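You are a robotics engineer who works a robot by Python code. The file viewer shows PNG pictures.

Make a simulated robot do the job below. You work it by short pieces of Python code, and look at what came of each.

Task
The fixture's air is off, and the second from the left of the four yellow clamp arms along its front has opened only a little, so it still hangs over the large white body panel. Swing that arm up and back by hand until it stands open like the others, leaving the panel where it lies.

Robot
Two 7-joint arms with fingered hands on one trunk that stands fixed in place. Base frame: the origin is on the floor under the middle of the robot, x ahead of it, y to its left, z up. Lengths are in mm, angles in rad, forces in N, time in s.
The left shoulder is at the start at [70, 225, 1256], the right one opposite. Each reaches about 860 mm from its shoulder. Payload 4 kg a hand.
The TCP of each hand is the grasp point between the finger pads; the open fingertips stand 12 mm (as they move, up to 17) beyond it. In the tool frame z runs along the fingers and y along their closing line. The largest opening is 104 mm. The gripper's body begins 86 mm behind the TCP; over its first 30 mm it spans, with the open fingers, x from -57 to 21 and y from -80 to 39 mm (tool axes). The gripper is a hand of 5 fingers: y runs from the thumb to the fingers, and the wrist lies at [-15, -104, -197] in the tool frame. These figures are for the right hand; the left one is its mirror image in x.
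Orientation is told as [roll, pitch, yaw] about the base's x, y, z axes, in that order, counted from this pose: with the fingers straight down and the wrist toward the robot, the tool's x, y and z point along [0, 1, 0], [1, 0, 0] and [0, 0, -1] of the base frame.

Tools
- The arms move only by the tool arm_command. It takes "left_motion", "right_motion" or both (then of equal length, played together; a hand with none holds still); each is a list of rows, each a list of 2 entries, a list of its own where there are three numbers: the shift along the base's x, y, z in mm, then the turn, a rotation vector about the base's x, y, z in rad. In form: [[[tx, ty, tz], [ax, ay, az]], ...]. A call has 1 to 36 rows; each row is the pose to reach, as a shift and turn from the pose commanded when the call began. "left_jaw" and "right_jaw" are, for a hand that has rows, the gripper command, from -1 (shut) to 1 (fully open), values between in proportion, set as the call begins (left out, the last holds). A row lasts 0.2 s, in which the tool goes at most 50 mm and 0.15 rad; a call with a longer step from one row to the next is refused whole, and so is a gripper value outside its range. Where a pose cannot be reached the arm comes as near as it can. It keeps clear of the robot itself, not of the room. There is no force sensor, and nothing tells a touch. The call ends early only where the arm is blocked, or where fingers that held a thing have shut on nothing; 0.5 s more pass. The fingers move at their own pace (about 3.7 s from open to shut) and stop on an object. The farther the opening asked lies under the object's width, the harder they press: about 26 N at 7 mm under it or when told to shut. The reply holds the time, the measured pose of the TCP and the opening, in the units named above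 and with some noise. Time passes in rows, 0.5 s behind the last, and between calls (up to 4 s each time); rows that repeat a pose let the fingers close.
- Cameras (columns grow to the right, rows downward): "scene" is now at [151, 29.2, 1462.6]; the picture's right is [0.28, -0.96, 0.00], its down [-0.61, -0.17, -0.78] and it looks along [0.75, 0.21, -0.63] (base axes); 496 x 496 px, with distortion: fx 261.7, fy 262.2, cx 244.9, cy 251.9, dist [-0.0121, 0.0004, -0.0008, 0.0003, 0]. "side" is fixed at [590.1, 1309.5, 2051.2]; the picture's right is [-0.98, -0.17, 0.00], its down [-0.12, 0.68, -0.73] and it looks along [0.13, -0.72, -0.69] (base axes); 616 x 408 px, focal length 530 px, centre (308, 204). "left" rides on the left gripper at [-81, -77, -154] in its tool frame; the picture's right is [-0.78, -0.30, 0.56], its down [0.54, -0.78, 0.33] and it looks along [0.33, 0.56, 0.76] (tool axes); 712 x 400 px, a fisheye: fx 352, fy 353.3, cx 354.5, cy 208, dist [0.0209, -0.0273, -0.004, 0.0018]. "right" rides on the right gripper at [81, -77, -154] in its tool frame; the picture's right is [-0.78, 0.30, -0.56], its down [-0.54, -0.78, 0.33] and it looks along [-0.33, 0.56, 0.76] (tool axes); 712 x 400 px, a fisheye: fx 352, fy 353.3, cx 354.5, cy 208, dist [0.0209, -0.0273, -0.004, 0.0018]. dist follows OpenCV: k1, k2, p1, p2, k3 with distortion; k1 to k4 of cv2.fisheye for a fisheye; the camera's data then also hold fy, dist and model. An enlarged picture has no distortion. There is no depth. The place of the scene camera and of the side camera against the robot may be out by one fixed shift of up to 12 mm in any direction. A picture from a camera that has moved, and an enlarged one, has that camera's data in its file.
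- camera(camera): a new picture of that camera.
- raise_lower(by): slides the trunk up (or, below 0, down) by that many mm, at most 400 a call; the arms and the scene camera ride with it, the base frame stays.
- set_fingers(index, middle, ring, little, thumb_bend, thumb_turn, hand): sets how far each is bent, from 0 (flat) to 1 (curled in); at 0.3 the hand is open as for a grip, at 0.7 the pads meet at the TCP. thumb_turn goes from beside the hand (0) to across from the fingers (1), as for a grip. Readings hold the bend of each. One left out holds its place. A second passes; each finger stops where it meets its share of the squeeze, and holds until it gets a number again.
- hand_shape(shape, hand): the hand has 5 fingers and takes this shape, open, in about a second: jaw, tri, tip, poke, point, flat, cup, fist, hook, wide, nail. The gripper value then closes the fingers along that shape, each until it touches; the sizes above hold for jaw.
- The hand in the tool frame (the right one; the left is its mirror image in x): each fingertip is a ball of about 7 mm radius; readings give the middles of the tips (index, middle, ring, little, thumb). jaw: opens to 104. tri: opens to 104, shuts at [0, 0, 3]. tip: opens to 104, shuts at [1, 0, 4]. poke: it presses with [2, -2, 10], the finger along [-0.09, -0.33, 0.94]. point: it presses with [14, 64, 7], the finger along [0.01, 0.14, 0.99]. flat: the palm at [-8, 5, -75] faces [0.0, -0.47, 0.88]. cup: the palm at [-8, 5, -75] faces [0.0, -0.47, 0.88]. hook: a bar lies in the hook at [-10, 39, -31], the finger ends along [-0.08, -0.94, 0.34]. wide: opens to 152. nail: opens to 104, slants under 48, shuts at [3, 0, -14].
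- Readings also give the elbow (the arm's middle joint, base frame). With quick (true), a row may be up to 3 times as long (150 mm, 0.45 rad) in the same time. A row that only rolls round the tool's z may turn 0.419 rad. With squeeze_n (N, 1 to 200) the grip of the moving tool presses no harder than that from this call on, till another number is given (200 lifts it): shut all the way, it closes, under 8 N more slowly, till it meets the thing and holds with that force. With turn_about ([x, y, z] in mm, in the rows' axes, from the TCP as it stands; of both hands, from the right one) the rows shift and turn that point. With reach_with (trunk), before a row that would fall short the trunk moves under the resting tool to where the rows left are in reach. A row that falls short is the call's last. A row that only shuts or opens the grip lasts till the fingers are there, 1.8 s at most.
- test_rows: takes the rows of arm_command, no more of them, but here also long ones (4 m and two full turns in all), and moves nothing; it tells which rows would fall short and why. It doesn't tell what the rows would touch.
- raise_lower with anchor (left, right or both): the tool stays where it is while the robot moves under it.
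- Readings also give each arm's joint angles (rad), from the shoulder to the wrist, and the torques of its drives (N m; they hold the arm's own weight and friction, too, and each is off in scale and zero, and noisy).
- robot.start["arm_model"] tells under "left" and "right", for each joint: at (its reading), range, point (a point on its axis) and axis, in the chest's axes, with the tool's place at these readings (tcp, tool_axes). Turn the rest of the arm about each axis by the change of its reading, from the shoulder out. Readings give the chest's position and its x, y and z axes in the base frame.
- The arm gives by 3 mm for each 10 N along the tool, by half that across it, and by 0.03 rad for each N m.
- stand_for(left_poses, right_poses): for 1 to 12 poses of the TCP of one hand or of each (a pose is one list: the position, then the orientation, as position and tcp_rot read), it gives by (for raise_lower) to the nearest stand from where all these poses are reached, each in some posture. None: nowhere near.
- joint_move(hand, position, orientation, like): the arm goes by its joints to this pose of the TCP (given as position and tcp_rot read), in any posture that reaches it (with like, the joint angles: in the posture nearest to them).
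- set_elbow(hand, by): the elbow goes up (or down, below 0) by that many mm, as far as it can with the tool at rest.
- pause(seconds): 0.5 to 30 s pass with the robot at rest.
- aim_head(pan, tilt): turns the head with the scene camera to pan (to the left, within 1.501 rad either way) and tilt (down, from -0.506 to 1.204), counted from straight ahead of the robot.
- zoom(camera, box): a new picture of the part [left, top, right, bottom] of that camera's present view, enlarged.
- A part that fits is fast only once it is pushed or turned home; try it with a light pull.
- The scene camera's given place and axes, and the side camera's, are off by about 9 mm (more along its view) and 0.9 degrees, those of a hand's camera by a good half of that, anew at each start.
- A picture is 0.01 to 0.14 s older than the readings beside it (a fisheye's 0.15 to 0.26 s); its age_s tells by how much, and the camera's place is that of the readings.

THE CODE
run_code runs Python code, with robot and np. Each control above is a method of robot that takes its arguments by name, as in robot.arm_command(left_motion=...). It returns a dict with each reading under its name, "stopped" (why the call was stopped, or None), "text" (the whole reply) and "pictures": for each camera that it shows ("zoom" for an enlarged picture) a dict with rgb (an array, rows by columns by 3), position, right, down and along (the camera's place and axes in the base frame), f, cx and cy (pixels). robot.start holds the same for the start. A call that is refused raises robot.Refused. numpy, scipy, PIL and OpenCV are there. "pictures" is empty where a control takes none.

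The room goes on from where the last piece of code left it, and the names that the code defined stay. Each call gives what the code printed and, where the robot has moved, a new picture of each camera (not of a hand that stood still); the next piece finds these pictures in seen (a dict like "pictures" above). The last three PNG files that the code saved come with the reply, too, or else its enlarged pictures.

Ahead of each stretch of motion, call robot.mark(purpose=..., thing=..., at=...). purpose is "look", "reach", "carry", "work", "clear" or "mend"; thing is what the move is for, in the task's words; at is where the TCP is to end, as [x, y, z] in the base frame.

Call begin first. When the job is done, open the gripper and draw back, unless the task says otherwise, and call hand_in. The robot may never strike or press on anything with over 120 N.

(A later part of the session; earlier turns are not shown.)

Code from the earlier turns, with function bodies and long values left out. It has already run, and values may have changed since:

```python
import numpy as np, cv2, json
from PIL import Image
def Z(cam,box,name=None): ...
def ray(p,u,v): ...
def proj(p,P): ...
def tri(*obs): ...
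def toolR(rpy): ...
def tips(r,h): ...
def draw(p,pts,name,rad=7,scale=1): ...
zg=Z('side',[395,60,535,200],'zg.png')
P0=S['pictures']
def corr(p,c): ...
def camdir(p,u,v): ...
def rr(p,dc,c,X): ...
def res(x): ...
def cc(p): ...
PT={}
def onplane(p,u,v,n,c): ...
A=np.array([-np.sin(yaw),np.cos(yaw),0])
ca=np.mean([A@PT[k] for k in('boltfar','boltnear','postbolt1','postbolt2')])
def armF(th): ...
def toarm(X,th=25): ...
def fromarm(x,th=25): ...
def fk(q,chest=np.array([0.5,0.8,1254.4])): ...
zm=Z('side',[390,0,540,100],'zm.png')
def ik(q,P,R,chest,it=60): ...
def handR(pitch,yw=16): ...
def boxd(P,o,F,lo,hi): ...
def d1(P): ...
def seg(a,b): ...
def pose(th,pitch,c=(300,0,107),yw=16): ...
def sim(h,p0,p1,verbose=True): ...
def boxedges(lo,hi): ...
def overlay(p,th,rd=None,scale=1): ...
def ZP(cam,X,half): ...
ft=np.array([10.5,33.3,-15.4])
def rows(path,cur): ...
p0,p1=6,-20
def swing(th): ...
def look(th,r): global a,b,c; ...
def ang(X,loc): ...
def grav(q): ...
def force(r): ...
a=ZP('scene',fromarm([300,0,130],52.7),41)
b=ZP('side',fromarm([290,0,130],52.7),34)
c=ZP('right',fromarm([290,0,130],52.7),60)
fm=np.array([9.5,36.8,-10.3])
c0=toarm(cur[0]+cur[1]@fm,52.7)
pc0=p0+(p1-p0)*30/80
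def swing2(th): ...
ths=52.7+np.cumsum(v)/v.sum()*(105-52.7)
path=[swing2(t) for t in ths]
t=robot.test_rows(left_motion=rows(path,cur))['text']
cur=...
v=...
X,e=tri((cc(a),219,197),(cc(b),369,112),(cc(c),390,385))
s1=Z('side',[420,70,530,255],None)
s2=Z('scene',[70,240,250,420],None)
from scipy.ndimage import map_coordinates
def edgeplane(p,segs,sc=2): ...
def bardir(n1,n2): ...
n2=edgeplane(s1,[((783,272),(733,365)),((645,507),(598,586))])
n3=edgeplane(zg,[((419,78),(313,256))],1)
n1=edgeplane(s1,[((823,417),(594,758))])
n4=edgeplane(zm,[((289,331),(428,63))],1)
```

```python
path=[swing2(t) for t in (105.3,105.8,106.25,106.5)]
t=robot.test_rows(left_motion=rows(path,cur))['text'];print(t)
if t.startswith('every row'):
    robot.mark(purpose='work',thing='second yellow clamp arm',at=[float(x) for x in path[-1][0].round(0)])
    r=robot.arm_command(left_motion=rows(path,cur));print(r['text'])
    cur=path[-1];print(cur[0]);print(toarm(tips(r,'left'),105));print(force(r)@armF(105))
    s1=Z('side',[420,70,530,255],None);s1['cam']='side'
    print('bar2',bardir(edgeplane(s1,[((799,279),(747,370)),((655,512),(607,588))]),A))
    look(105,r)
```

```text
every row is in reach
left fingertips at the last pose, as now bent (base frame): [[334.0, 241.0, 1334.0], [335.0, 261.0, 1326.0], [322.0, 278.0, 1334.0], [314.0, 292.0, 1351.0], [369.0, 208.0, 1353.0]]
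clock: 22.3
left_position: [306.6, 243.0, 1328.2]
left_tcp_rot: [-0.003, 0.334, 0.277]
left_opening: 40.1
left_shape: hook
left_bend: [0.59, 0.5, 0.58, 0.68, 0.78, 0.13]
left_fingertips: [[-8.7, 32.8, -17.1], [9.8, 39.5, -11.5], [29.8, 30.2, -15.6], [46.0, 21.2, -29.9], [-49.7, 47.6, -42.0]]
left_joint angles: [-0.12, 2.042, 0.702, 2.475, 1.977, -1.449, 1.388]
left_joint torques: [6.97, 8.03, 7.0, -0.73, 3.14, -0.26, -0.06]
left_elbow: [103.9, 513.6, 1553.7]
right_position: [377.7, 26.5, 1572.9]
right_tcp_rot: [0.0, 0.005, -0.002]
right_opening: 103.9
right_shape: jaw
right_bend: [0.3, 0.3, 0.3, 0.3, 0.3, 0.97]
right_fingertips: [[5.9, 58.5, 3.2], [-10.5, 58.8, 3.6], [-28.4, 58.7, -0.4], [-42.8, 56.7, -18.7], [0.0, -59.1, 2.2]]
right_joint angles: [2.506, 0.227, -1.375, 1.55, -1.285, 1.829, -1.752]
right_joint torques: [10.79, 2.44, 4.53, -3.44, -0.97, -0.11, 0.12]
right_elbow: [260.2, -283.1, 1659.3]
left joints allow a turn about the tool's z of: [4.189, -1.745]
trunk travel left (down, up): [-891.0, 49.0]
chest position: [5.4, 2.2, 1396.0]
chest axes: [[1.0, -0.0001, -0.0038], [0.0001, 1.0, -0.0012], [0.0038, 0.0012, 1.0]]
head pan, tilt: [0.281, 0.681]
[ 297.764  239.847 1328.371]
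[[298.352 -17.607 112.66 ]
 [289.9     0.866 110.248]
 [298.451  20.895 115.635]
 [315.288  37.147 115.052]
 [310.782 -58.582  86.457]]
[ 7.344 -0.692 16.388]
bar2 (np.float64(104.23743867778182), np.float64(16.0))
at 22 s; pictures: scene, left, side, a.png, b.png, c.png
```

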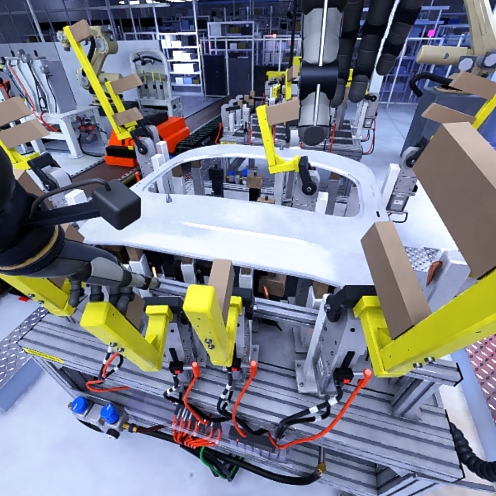

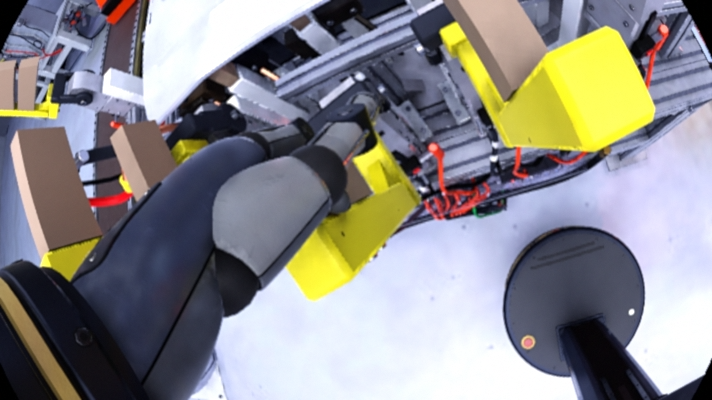

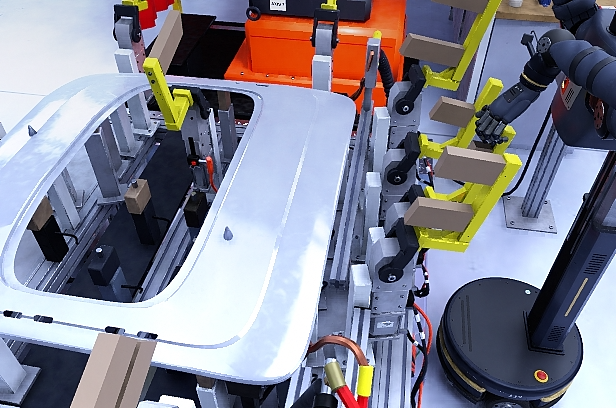

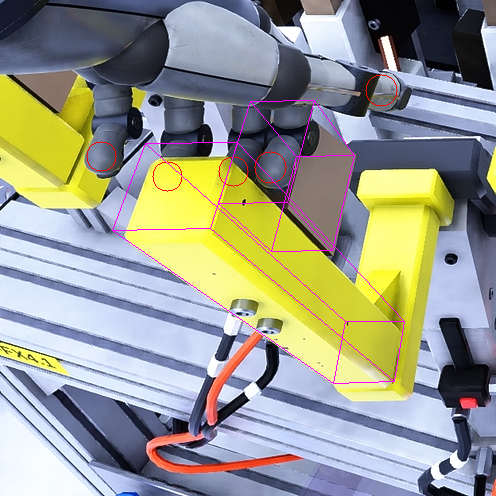

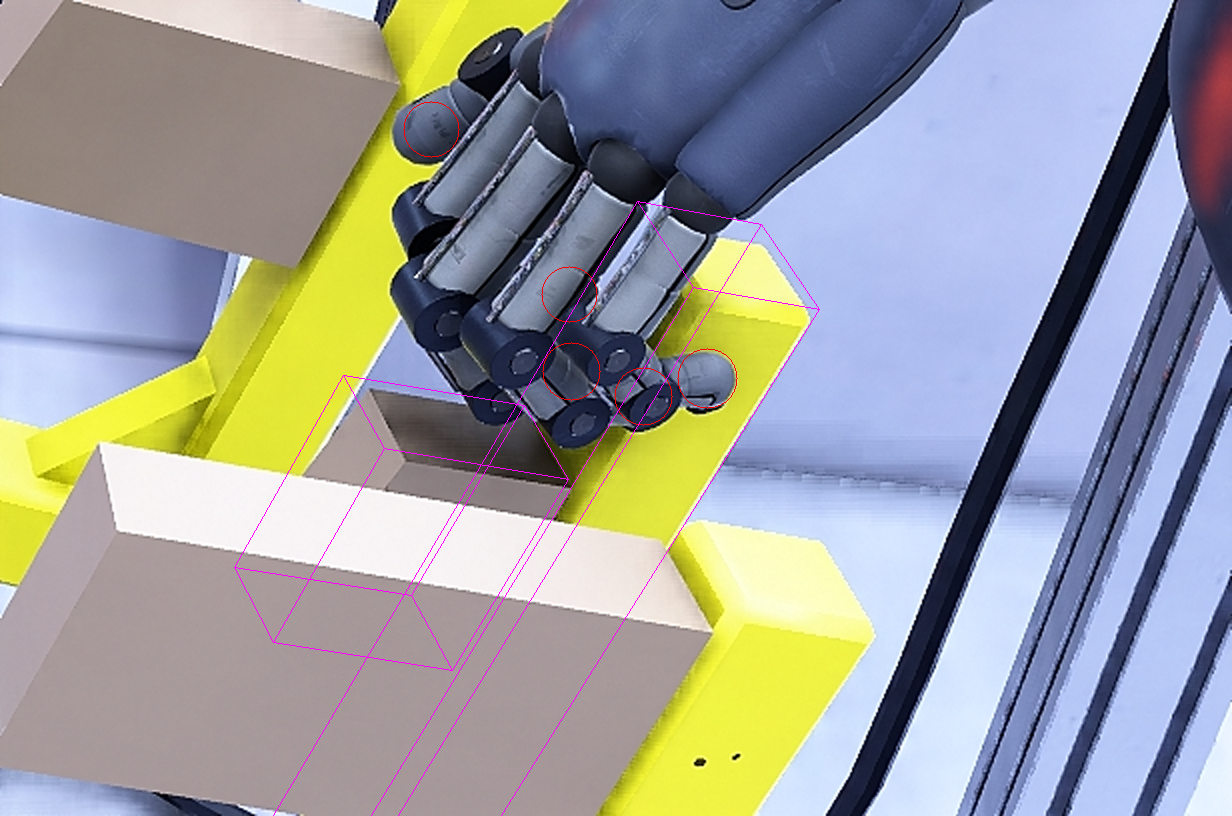

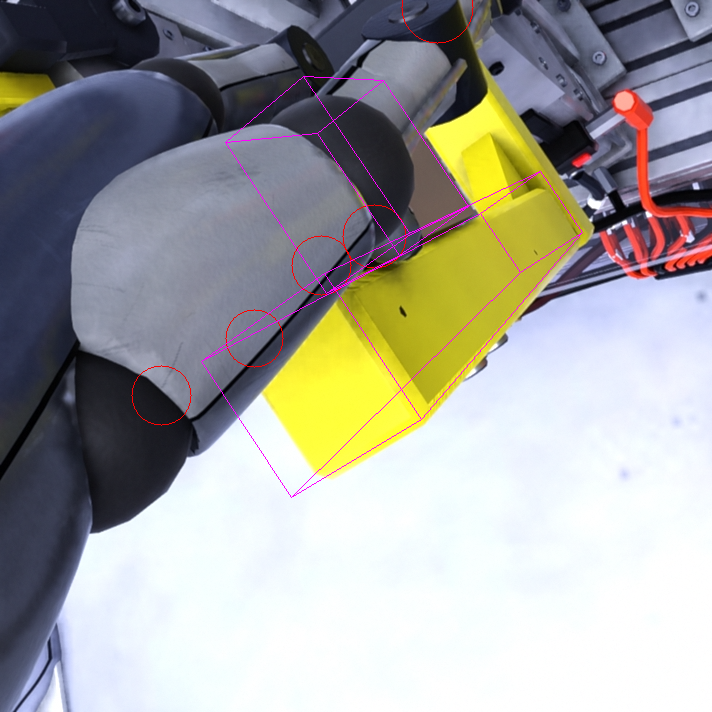

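```python
F=armF(105);b0=cur[0];b1=b0-45*F[:,2]+8*F[:,0];b3=np.array([345,280,1470.]);b2=b3+np.array([8,-12,-85])
t=np.linspace(0,1,400)[:,None];B=(1-t)**3*b0+3*(1-t)**2*t*b1+3*(1-t)*t**2*b2+t**3*b3
L=np.r_[0,np.cumsum(np.linalg.norm(np.diff(B,axis=0),axis=1))];path=[]
for i in range(1,13):
    s=i/12;s=3*s*s-2*s**3
    path.append((np.array([np.interp(s*L[-1],L,B[:,k]) for k in range(3)]),cur[1]))
print(np.array([toarm(P+R@ft,105) for P,R in path]).round(0))
t=robot.test_rows(left_motion=rows(path,cur))['text'];print(t)
if t.startswith('every row'):
    robot.mark(purpose='clear',thing='second yellow clamp arm',at=[float(x) for x in b3])
    r=robot.arm_command(left_motion=rows(path,cur),left_jaw=1);print(r['text']);cur=path[-1]
    a=ZP('scene',fromarm([260,0,130],105),70);Image.fromarray(overlay(a,105)).save('a.png')
    s1=Z('side',[420,70,530,255],None);s1['cam']='side';Image.fromarray(cv2.resize(s1['rgb'],None,fx=2,fy=2,interpolation=cv2.INTER_CUBIC)).save('s1.png')
    now=robot.camera(camera='side')['pictures']['side']['rgb']
    Image.fromarray(np.clip(2*abs(now.astype(int)-P0['side']['rgb']),0,255).astype('uint8')).resize((1232,816)).save('diff.png')
```

```text
[[300.   1. 119.]
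 [302.   1. 110.]
 [307.   2.  98.]
 [315.   4.  83.]
 [328.   8.  69.]
 [345.  12.  58.]
 [363.  16.  49.]
 [380.  19.  42.]
 [396.  22.  37.]
 [409.  25.  34.]
 [418.  26.  32.]
 [421.  27.  31.]]
every row is in reach
left fingertips at the last pose, as now bent (base frame): [[383.0, 282.0, 1476.0], [382.0, 301.0, 1468.0], [370.0, 319.0, 1476.0], [361.0, 333.0, 1492.0], [416.0, 248.0, 1494.0]]
clock: 25.1
left_position: [345.3, 279.7, 1471.4]
left_tcp_rot: [-0.002, 0.338, 0.277]
left_opening: 40.0
left_shape: hook
left_bend: [0.59, 0.53, 0.58, 0.68, 0.78, 0.13]
left_fingertips: [[-9.2, 33.1, -16.4], [9.9, 37.3, -10.4], [27.8, 31.4, -15.7], [46.0, 21.2, -29.9], [-49.7, 47.6, -42.0]]
left_joint angles: [-0.073, 2.164, 0.805, 1.979, 2.157, -1.7, 1.035]
left_joint torques: [8.05, 8.63, 7.44, -3.67, -0.53, 0.36, 0.04]
left_elbow: [97.8, 490.2, 1590.8]
right_position: [373.1, 25.4, 1574.4]
right_tcp_rot: [0.002, 0.003, -0.001]
right_opening: 103.9
right_shape: jaw
right_bend: [0.3, 0.3, 0.3, 0.3, 0.3, 0.97]
right_fingertips: [[5.9, 58.5, 3.2], [-10.5, 58.8, 3.6], [-28.4, 58.7, -0.4], [-42.8, 56.7, -18.7], [0.0, -59.1, 2.2]]
right_joint angles: [2.506, 0.227, -1.375, 1.552, -1.285, 1.827, -1.749]
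right_joint torques: [10.37, 3.15, 4.78, -3.52, -0.9, -0.11, 0.08]
right_elbow: [258.5, -278.8, 1662.1]
left joints allow a turn about the tool's z of: [2.269, -1.047]
trunk travel left (down, up): [-891.0, 49.0]
chest position: [0.2, 0.3, 1395.5]
chest axes: [[1.0, 0.0, -0.0001], [0.0, 1.0, -0.0001], [0.0001, 0.0001, 1.0]]
head pan, tilt: [0.281, 0.681]
at 25 s; pictures: scene, right, left, side, a.png, s1.png, diff.png
```

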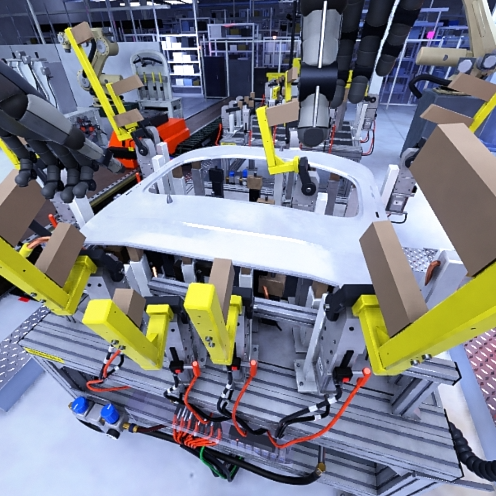

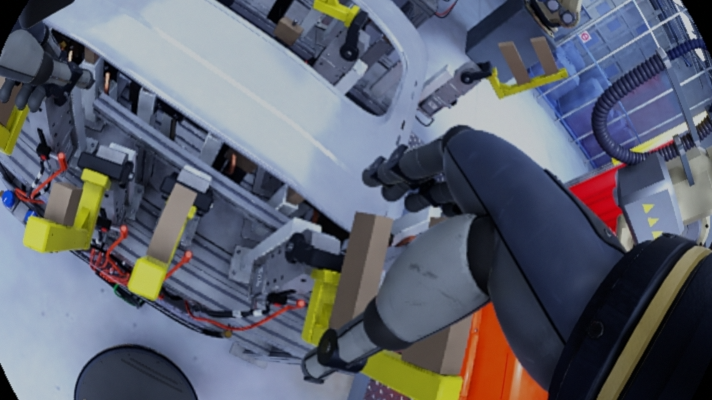

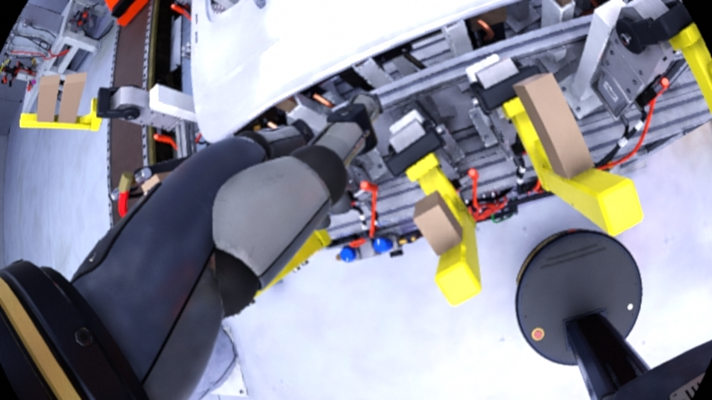

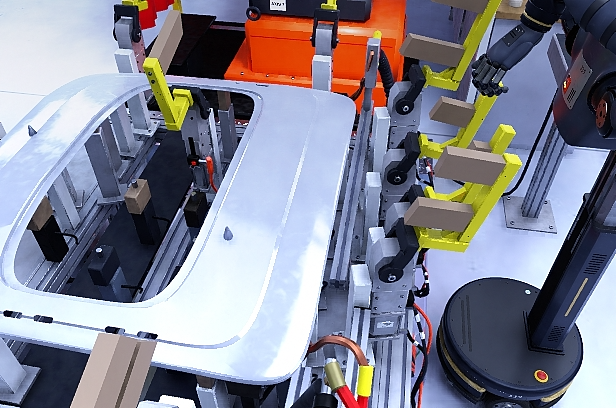

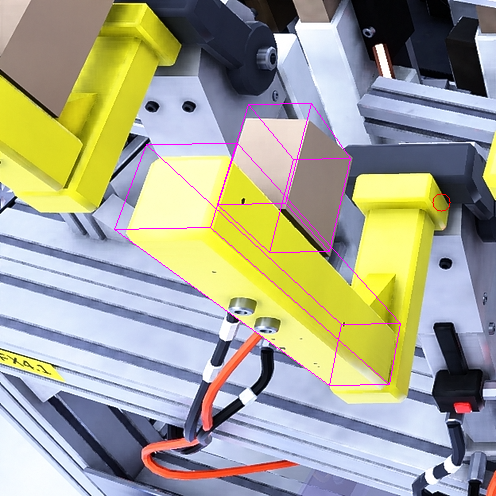

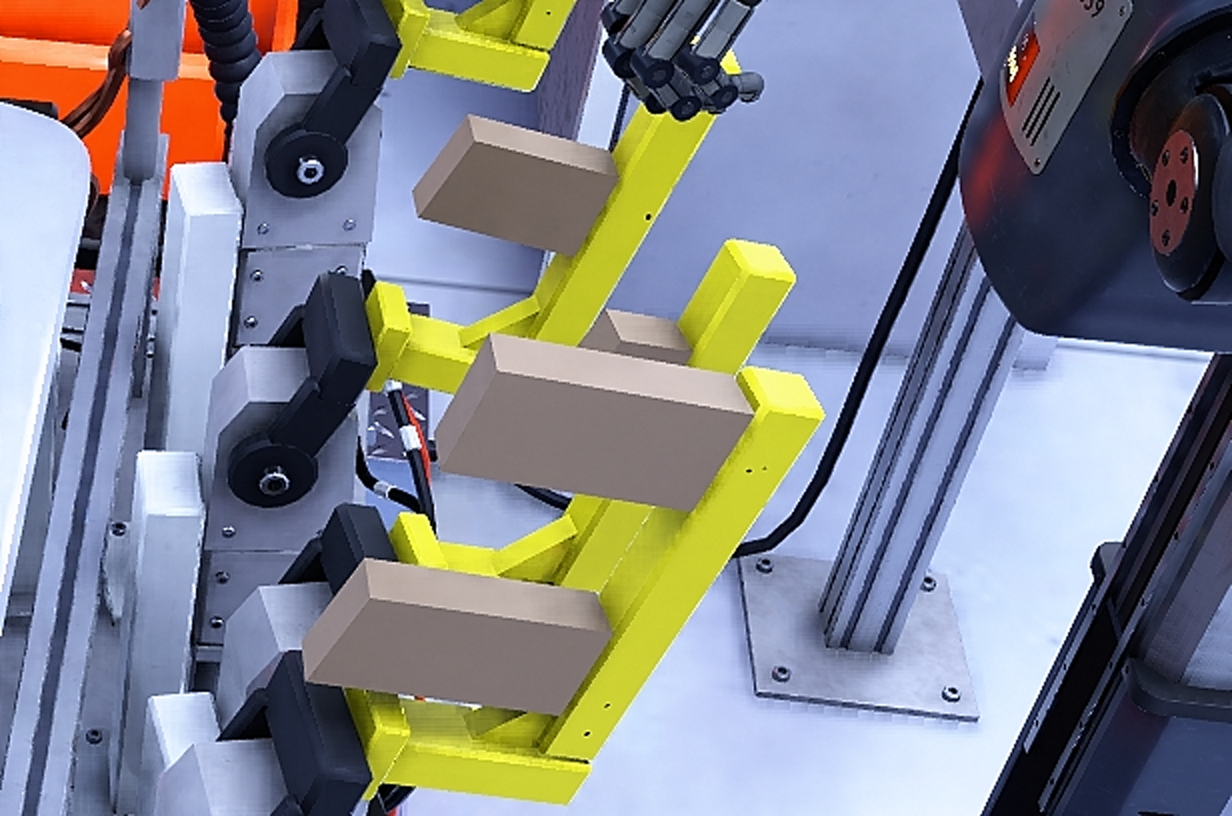

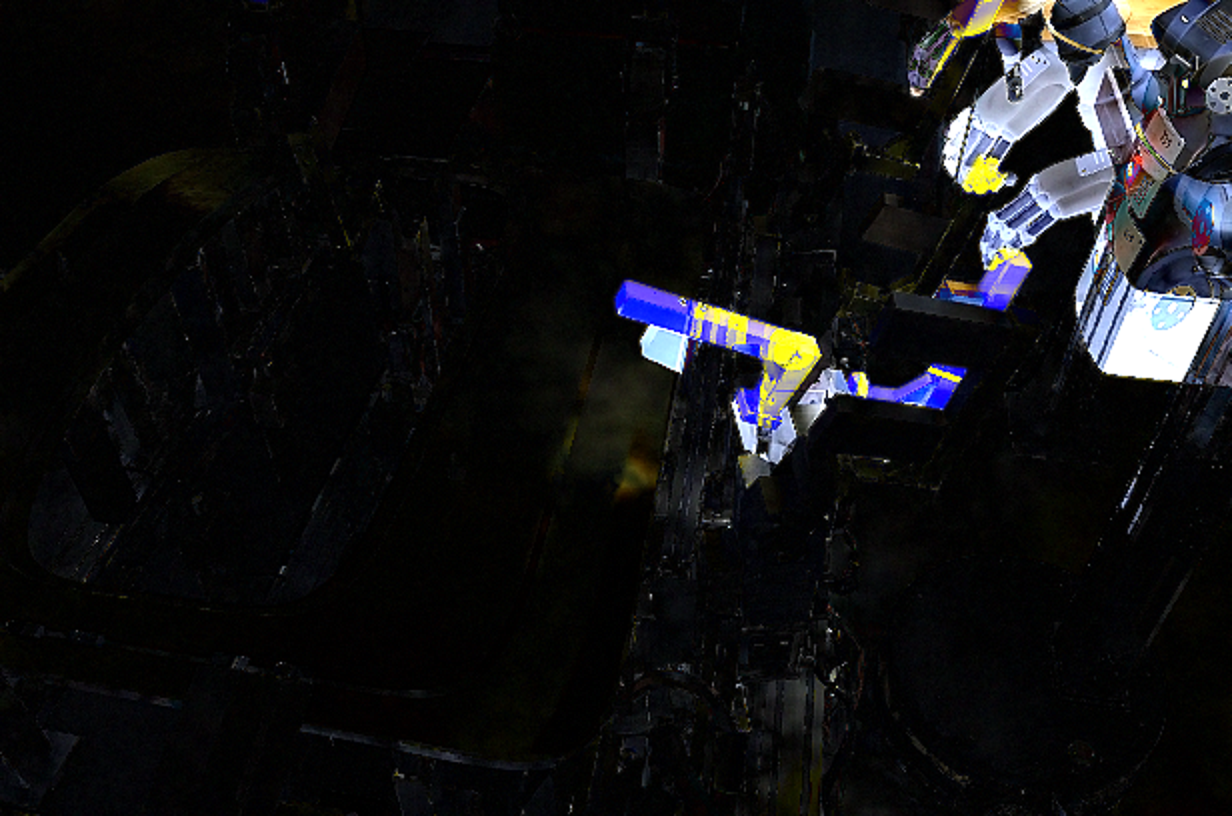

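Request:
hand_in()

```text
Handed in.
```

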